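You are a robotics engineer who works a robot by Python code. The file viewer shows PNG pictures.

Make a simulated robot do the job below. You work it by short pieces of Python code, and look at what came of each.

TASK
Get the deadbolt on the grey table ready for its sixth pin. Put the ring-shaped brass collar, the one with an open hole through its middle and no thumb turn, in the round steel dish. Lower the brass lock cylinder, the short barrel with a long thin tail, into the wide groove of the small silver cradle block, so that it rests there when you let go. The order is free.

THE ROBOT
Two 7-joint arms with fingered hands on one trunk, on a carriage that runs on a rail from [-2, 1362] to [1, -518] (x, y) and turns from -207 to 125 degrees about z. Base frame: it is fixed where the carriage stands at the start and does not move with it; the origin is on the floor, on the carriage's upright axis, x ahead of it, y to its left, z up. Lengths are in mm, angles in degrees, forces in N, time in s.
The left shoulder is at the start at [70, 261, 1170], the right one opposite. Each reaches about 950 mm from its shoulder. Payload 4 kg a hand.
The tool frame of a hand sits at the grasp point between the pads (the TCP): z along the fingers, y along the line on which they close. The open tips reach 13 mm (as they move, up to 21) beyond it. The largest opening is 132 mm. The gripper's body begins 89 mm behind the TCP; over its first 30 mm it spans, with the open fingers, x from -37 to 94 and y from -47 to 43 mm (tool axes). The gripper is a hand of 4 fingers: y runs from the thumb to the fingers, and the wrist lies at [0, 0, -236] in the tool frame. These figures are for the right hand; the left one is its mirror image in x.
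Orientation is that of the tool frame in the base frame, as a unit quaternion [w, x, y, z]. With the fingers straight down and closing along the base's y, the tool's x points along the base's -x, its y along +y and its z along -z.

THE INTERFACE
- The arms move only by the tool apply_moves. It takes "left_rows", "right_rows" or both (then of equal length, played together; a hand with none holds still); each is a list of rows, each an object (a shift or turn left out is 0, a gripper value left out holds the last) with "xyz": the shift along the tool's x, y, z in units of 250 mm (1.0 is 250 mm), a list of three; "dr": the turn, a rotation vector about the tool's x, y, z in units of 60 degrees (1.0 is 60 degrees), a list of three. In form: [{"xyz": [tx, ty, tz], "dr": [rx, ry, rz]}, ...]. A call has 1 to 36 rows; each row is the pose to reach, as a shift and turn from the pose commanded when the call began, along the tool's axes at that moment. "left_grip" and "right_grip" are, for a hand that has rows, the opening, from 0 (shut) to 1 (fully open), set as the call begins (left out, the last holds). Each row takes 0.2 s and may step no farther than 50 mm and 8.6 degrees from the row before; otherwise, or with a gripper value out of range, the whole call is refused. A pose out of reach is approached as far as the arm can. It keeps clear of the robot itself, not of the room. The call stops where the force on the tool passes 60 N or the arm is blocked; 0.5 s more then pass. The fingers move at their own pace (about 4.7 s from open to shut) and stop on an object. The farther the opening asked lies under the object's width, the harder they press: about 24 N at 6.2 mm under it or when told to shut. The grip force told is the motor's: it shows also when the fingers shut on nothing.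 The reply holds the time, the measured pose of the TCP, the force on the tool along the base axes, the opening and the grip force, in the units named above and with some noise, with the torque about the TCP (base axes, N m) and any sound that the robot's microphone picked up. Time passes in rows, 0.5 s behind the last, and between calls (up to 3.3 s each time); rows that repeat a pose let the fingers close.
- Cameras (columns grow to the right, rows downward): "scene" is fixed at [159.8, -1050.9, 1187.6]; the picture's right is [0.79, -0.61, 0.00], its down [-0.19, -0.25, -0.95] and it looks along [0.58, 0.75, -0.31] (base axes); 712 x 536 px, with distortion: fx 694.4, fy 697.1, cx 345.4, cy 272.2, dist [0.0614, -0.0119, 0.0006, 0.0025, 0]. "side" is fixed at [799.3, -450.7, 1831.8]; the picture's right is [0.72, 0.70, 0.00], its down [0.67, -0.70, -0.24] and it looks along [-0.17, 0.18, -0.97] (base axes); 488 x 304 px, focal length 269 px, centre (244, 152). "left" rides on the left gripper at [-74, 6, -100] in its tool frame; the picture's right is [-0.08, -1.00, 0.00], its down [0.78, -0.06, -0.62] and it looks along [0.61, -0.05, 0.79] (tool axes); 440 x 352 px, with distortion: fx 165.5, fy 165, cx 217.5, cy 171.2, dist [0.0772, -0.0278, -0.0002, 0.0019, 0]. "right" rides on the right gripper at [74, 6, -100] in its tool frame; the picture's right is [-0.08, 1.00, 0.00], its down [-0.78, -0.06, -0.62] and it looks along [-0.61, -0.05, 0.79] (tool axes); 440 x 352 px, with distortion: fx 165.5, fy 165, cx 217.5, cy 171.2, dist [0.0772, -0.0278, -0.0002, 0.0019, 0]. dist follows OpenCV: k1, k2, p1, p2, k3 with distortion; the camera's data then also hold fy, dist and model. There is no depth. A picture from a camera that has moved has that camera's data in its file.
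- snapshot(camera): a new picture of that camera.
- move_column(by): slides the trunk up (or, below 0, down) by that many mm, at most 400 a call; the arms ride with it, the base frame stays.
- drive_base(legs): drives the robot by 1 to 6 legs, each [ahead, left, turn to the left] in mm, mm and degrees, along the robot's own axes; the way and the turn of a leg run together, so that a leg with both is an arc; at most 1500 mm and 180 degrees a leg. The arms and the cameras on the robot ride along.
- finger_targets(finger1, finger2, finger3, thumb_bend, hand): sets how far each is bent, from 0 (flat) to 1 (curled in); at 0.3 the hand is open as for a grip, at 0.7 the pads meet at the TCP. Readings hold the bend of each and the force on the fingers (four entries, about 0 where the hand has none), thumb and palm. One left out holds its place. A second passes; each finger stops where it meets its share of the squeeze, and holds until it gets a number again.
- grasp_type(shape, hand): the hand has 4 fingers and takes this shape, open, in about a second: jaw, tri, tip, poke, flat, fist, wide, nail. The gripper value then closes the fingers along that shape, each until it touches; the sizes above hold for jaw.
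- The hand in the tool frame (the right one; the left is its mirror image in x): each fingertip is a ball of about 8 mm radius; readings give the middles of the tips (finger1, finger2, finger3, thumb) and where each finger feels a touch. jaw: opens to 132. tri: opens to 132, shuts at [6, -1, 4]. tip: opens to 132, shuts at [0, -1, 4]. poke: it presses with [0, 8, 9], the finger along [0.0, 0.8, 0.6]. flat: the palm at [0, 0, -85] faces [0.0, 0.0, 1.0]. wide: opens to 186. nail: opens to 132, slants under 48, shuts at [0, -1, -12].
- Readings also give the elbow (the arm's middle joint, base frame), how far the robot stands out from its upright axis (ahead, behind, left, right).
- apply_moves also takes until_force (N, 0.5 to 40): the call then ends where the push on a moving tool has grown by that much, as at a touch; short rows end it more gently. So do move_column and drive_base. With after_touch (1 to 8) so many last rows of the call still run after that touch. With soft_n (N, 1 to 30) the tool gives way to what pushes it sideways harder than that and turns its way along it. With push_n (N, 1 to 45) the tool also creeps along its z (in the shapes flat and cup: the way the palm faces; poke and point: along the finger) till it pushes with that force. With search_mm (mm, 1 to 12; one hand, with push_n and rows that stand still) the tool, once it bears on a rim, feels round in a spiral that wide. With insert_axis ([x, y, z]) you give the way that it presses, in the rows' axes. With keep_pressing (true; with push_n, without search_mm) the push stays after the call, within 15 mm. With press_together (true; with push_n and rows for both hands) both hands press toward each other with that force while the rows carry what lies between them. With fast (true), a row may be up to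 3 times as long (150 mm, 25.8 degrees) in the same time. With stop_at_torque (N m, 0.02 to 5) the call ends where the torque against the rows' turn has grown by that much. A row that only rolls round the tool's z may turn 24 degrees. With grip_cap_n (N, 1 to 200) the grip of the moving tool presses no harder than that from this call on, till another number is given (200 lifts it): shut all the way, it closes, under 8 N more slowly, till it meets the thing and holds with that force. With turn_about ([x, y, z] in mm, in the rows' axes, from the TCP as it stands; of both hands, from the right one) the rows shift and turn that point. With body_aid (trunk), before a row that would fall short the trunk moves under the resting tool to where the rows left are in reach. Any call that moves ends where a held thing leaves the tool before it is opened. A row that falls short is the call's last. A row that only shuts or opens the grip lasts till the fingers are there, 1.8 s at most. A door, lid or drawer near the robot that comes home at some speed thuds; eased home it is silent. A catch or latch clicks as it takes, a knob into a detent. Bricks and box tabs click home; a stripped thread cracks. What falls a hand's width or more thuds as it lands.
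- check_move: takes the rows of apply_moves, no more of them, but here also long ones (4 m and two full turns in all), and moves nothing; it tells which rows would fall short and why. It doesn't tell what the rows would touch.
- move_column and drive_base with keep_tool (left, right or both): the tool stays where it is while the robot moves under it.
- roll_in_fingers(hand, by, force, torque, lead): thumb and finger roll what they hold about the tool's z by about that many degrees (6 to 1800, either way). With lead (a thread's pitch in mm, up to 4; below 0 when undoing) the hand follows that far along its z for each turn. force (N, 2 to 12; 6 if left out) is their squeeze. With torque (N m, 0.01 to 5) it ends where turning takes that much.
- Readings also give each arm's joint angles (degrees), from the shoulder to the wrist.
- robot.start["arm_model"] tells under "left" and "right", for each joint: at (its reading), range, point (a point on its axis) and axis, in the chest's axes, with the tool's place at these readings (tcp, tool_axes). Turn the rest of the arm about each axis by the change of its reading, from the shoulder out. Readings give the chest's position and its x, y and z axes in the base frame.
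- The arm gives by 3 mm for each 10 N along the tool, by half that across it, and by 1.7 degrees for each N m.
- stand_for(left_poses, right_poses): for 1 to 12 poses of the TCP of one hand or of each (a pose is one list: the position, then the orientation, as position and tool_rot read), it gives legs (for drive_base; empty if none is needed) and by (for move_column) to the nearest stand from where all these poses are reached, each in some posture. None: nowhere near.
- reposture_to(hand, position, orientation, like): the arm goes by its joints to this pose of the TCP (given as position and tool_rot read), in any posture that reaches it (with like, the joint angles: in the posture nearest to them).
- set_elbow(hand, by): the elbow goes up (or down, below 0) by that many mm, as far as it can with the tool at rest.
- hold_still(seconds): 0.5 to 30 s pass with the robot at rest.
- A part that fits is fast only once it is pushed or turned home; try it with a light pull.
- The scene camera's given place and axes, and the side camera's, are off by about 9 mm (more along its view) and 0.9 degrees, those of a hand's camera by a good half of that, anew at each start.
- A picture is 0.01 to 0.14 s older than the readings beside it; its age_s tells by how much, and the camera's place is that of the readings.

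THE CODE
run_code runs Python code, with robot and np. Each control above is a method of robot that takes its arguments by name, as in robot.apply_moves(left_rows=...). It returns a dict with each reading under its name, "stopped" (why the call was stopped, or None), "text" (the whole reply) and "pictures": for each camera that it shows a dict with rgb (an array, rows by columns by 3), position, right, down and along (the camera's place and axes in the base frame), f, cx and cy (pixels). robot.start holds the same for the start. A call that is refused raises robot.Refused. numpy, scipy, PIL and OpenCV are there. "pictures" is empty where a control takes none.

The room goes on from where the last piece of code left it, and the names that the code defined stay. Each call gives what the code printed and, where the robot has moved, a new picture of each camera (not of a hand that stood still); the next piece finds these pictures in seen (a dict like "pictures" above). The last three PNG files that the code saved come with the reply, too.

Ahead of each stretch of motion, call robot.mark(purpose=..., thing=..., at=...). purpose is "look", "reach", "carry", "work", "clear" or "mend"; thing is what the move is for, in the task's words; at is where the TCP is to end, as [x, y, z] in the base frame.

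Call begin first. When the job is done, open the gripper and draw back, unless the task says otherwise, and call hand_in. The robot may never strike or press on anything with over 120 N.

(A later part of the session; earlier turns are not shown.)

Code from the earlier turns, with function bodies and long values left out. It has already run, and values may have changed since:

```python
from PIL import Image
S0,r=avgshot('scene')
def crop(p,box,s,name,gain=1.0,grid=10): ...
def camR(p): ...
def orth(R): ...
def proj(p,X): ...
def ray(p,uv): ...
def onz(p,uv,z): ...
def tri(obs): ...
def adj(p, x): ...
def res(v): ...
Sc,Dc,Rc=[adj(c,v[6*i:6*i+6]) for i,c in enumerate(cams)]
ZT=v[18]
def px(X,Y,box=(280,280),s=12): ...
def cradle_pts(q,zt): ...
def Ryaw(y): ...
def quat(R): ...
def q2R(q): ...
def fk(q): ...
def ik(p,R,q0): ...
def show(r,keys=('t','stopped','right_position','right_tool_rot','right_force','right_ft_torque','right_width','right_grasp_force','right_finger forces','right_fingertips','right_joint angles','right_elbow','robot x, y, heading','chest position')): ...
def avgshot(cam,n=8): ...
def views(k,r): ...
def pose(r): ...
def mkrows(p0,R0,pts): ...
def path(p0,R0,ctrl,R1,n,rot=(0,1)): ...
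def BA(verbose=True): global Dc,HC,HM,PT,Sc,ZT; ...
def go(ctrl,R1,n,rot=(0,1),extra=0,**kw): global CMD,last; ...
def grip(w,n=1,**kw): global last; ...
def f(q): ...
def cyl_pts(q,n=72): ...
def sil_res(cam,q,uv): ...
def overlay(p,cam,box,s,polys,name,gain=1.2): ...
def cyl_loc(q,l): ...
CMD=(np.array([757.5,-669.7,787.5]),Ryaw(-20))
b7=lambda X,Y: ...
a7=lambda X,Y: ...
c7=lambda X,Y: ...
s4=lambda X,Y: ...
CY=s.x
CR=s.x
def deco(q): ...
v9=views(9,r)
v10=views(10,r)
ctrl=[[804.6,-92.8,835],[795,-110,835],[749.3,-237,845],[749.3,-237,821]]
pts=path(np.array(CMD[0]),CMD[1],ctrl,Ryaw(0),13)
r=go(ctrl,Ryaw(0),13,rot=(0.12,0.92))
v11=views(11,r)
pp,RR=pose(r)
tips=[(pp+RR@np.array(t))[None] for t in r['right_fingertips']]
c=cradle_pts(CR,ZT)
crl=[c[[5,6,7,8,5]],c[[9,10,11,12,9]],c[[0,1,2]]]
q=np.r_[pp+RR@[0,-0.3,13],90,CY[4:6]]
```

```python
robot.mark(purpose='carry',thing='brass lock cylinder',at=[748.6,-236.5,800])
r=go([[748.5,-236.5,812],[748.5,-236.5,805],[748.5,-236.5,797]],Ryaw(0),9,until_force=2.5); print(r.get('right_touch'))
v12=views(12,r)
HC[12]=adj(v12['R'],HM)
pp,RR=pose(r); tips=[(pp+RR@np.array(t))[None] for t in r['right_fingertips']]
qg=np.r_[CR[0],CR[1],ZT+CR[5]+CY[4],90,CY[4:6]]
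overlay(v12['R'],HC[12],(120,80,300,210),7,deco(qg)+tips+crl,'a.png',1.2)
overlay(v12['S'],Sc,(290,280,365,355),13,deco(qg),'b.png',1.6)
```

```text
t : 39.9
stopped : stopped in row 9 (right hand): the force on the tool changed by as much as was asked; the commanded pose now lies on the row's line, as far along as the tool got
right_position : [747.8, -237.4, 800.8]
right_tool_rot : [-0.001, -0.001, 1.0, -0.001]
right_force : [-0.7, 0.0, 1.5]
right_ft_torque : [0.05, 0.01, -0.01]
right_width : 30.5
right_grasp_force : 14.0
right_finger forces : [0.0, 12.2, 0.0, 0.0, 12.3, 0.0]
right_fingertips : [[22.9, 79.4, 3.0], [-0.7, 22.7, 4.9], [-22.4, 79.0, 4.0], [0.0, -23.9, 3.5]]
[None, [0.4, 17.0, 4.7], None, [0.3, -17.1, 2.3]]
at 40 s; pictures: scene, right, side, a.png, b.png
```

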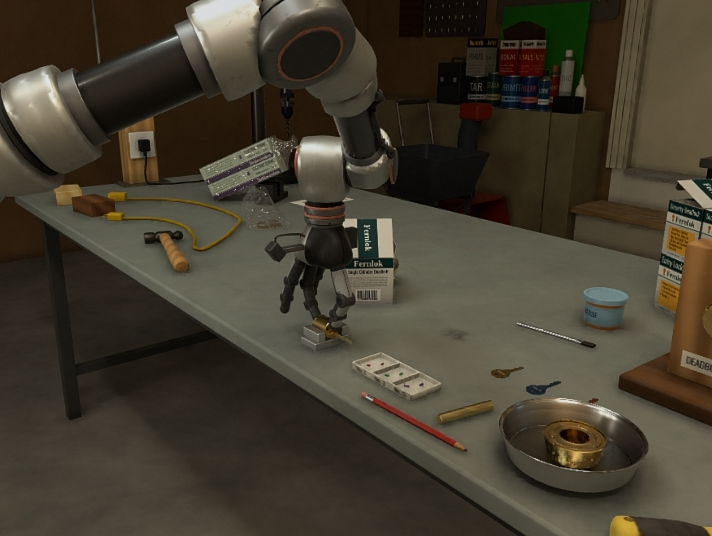

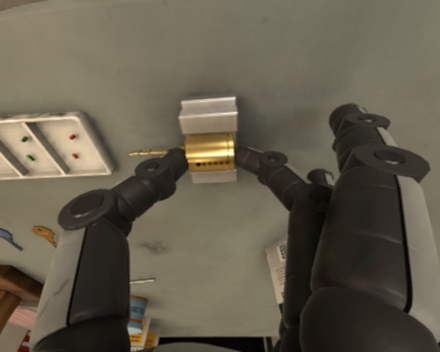

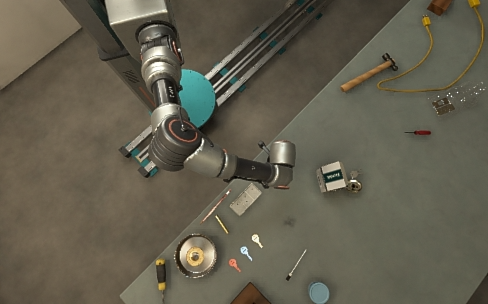

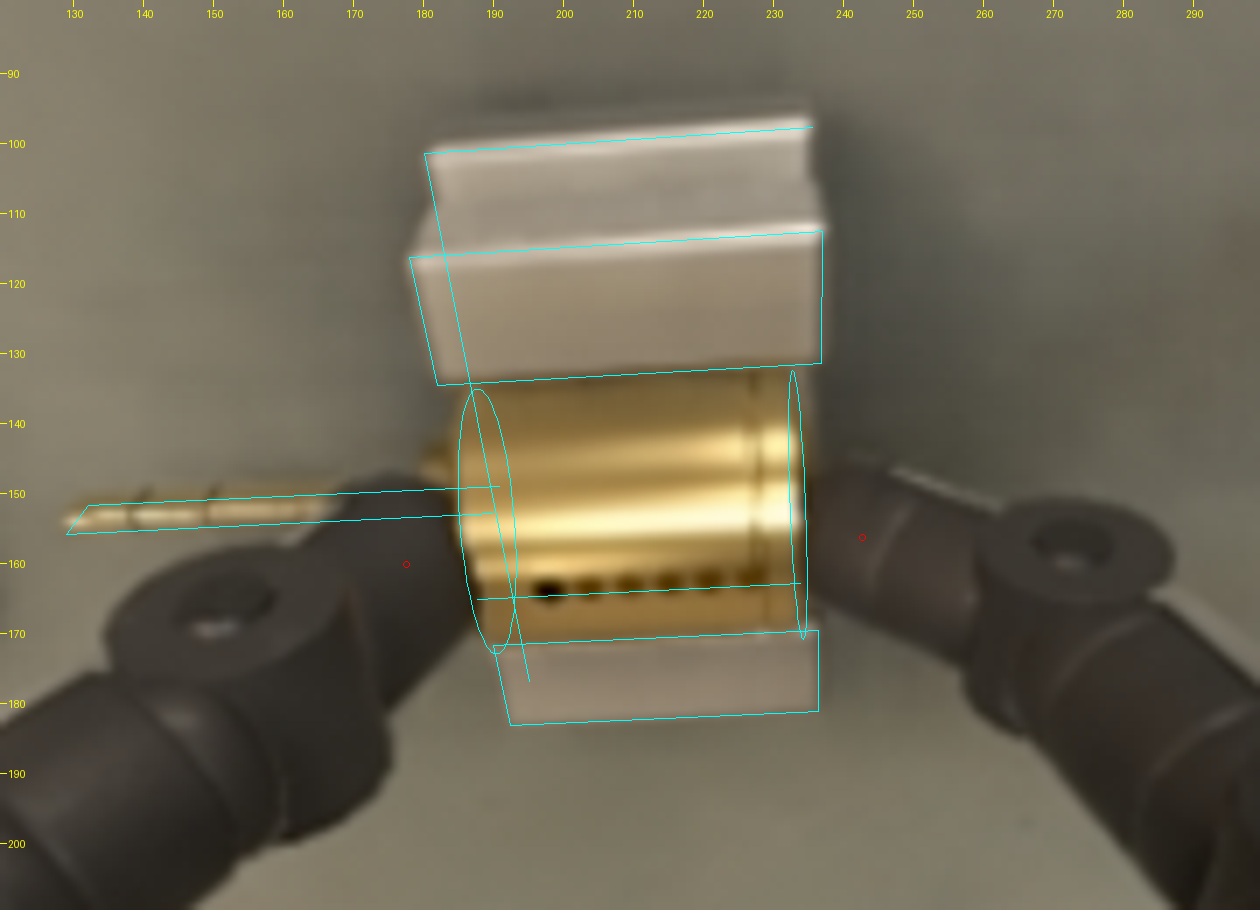

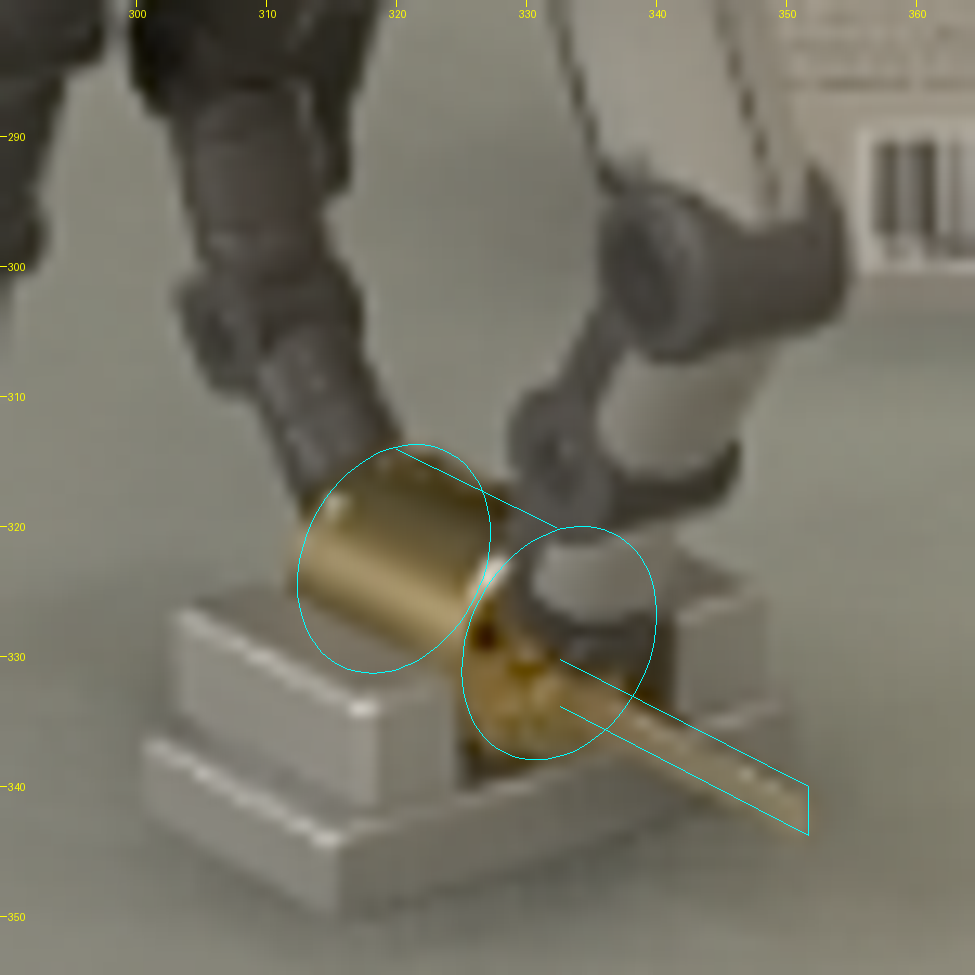

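```python
robot.mark(purpose='clear',thing='brass lock cylinder',at=[670,-220,950])
p0,R0_=CMD
r=robot.apply_moves(right_rows=[{'xyz':[0,0,-d/250]} for d in (0,0.4,1.0)],right_grip=50/132); show(r,('stopped','right_position','right_force','right_width','right_finger forces'))
if r['right_width']>44 and max(r['right_finger forces'])<1:
    CMD=(p0+[0,0,1.0],R0_)
    r=go([[p0[0],p0[1],860],[p0[0],p0[1],920],[670,-220,950]],Ryaw(5),10,right_grip=0.8)
v13=views(13,r)
crop(v13['S'],(290,295,365,360),13,'a.png',1.6)
crop(v13['S'],(480,380,670,500),5,'b.png',1.4)
d=np.abs(v13['S']['rgb']-S0['rgb']).max(2); Image.fromarray(np.clip(d*4,0,255).astype(np.uint8)).save('c.png')
```

```text
stopped : None
right_position : [747.6, -235.7, 801.5]
right_force : [-0.3, 0.0, 0.2]
right_width : 49.3
right_finger forces : [0.1, 0.1, 0.1, 0.1, 0.0, 0.0]
t : 44.5
stopped : None
right_position : [670.6, -218.2, 950.1]
right_tool_rot : [0.001, -0.042, 0.999, 0.002]
right_force : [0.7, -1.2, 1.0]
right_ft_torque : [0.01, 0.01, 0.0]
right_width : 106.4
right_grasp_force : 0.2
right_finger forces : [0.1, 0.0, 0.0, 0.0, 0.0, 0.0]
right_fingertips : [[23.5, 102.8, -11.2], [-0.5, 61.3, 6.2], [-23.6, 103.0, -11.8], [-0.6, -62.9, 3.6]]
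at 45 s; pictures: scene, right, side, a.png, b.png, c.png
```

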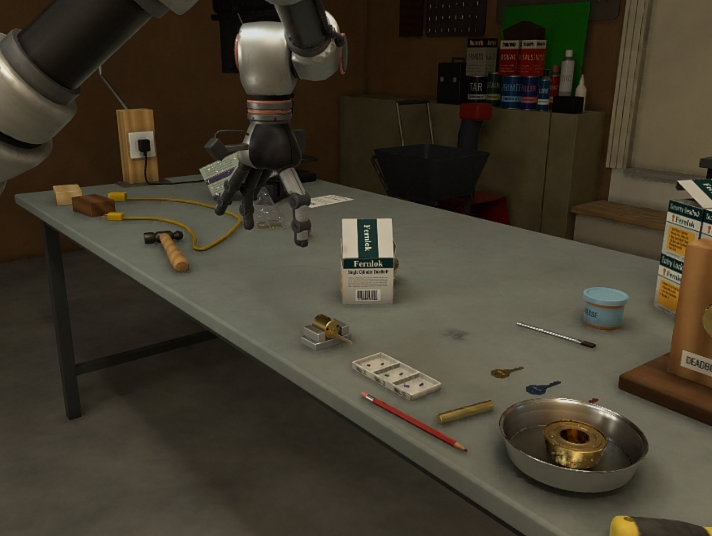

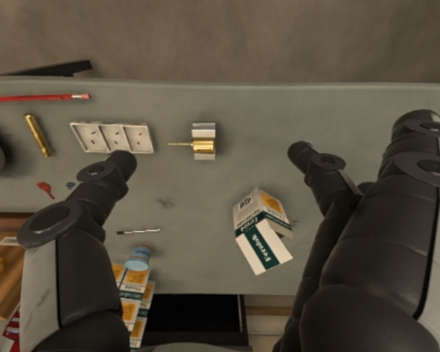

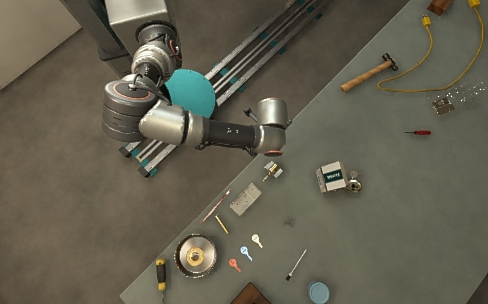

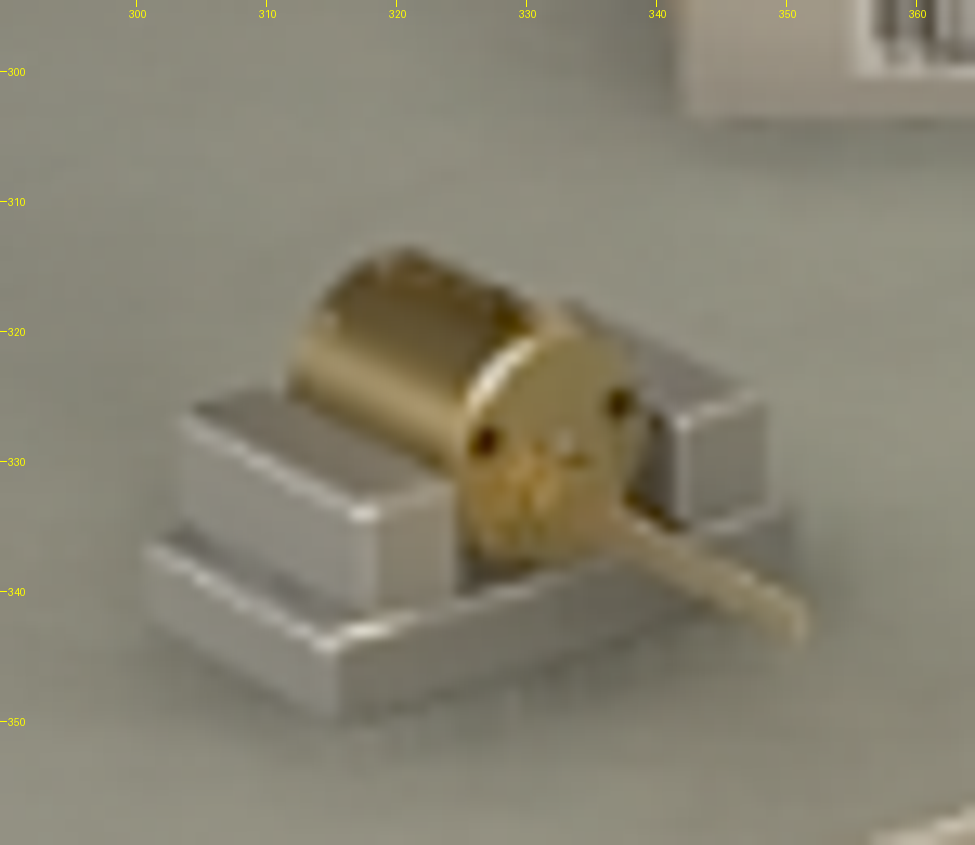

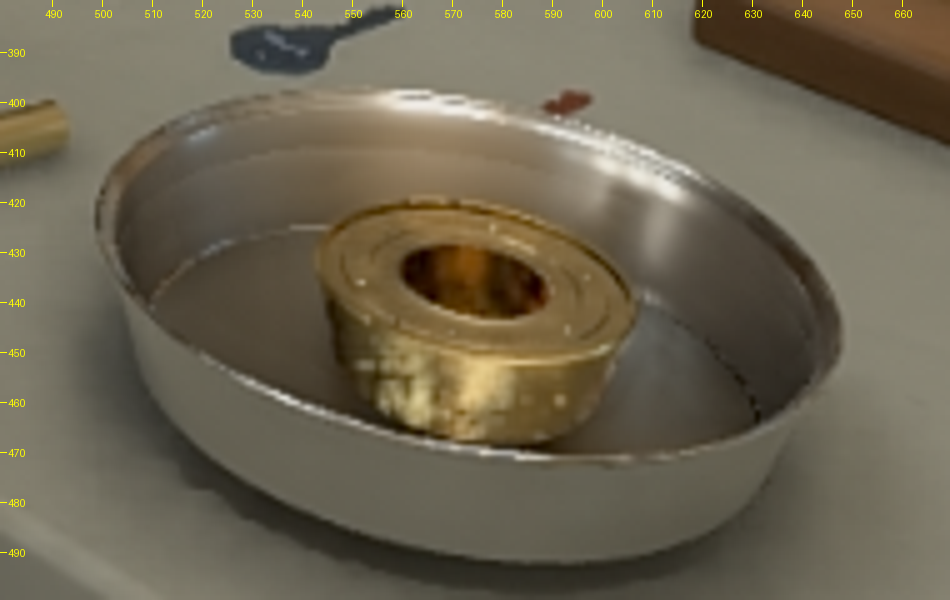

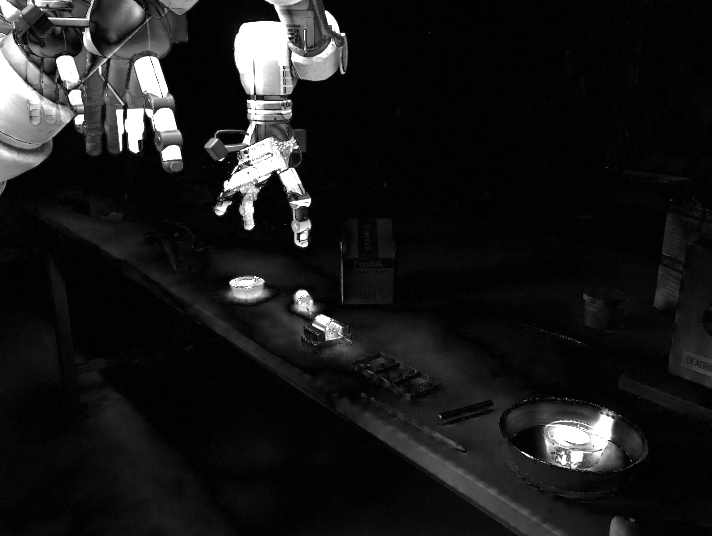

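Request:
hand_in()

```text
Handed in.
```

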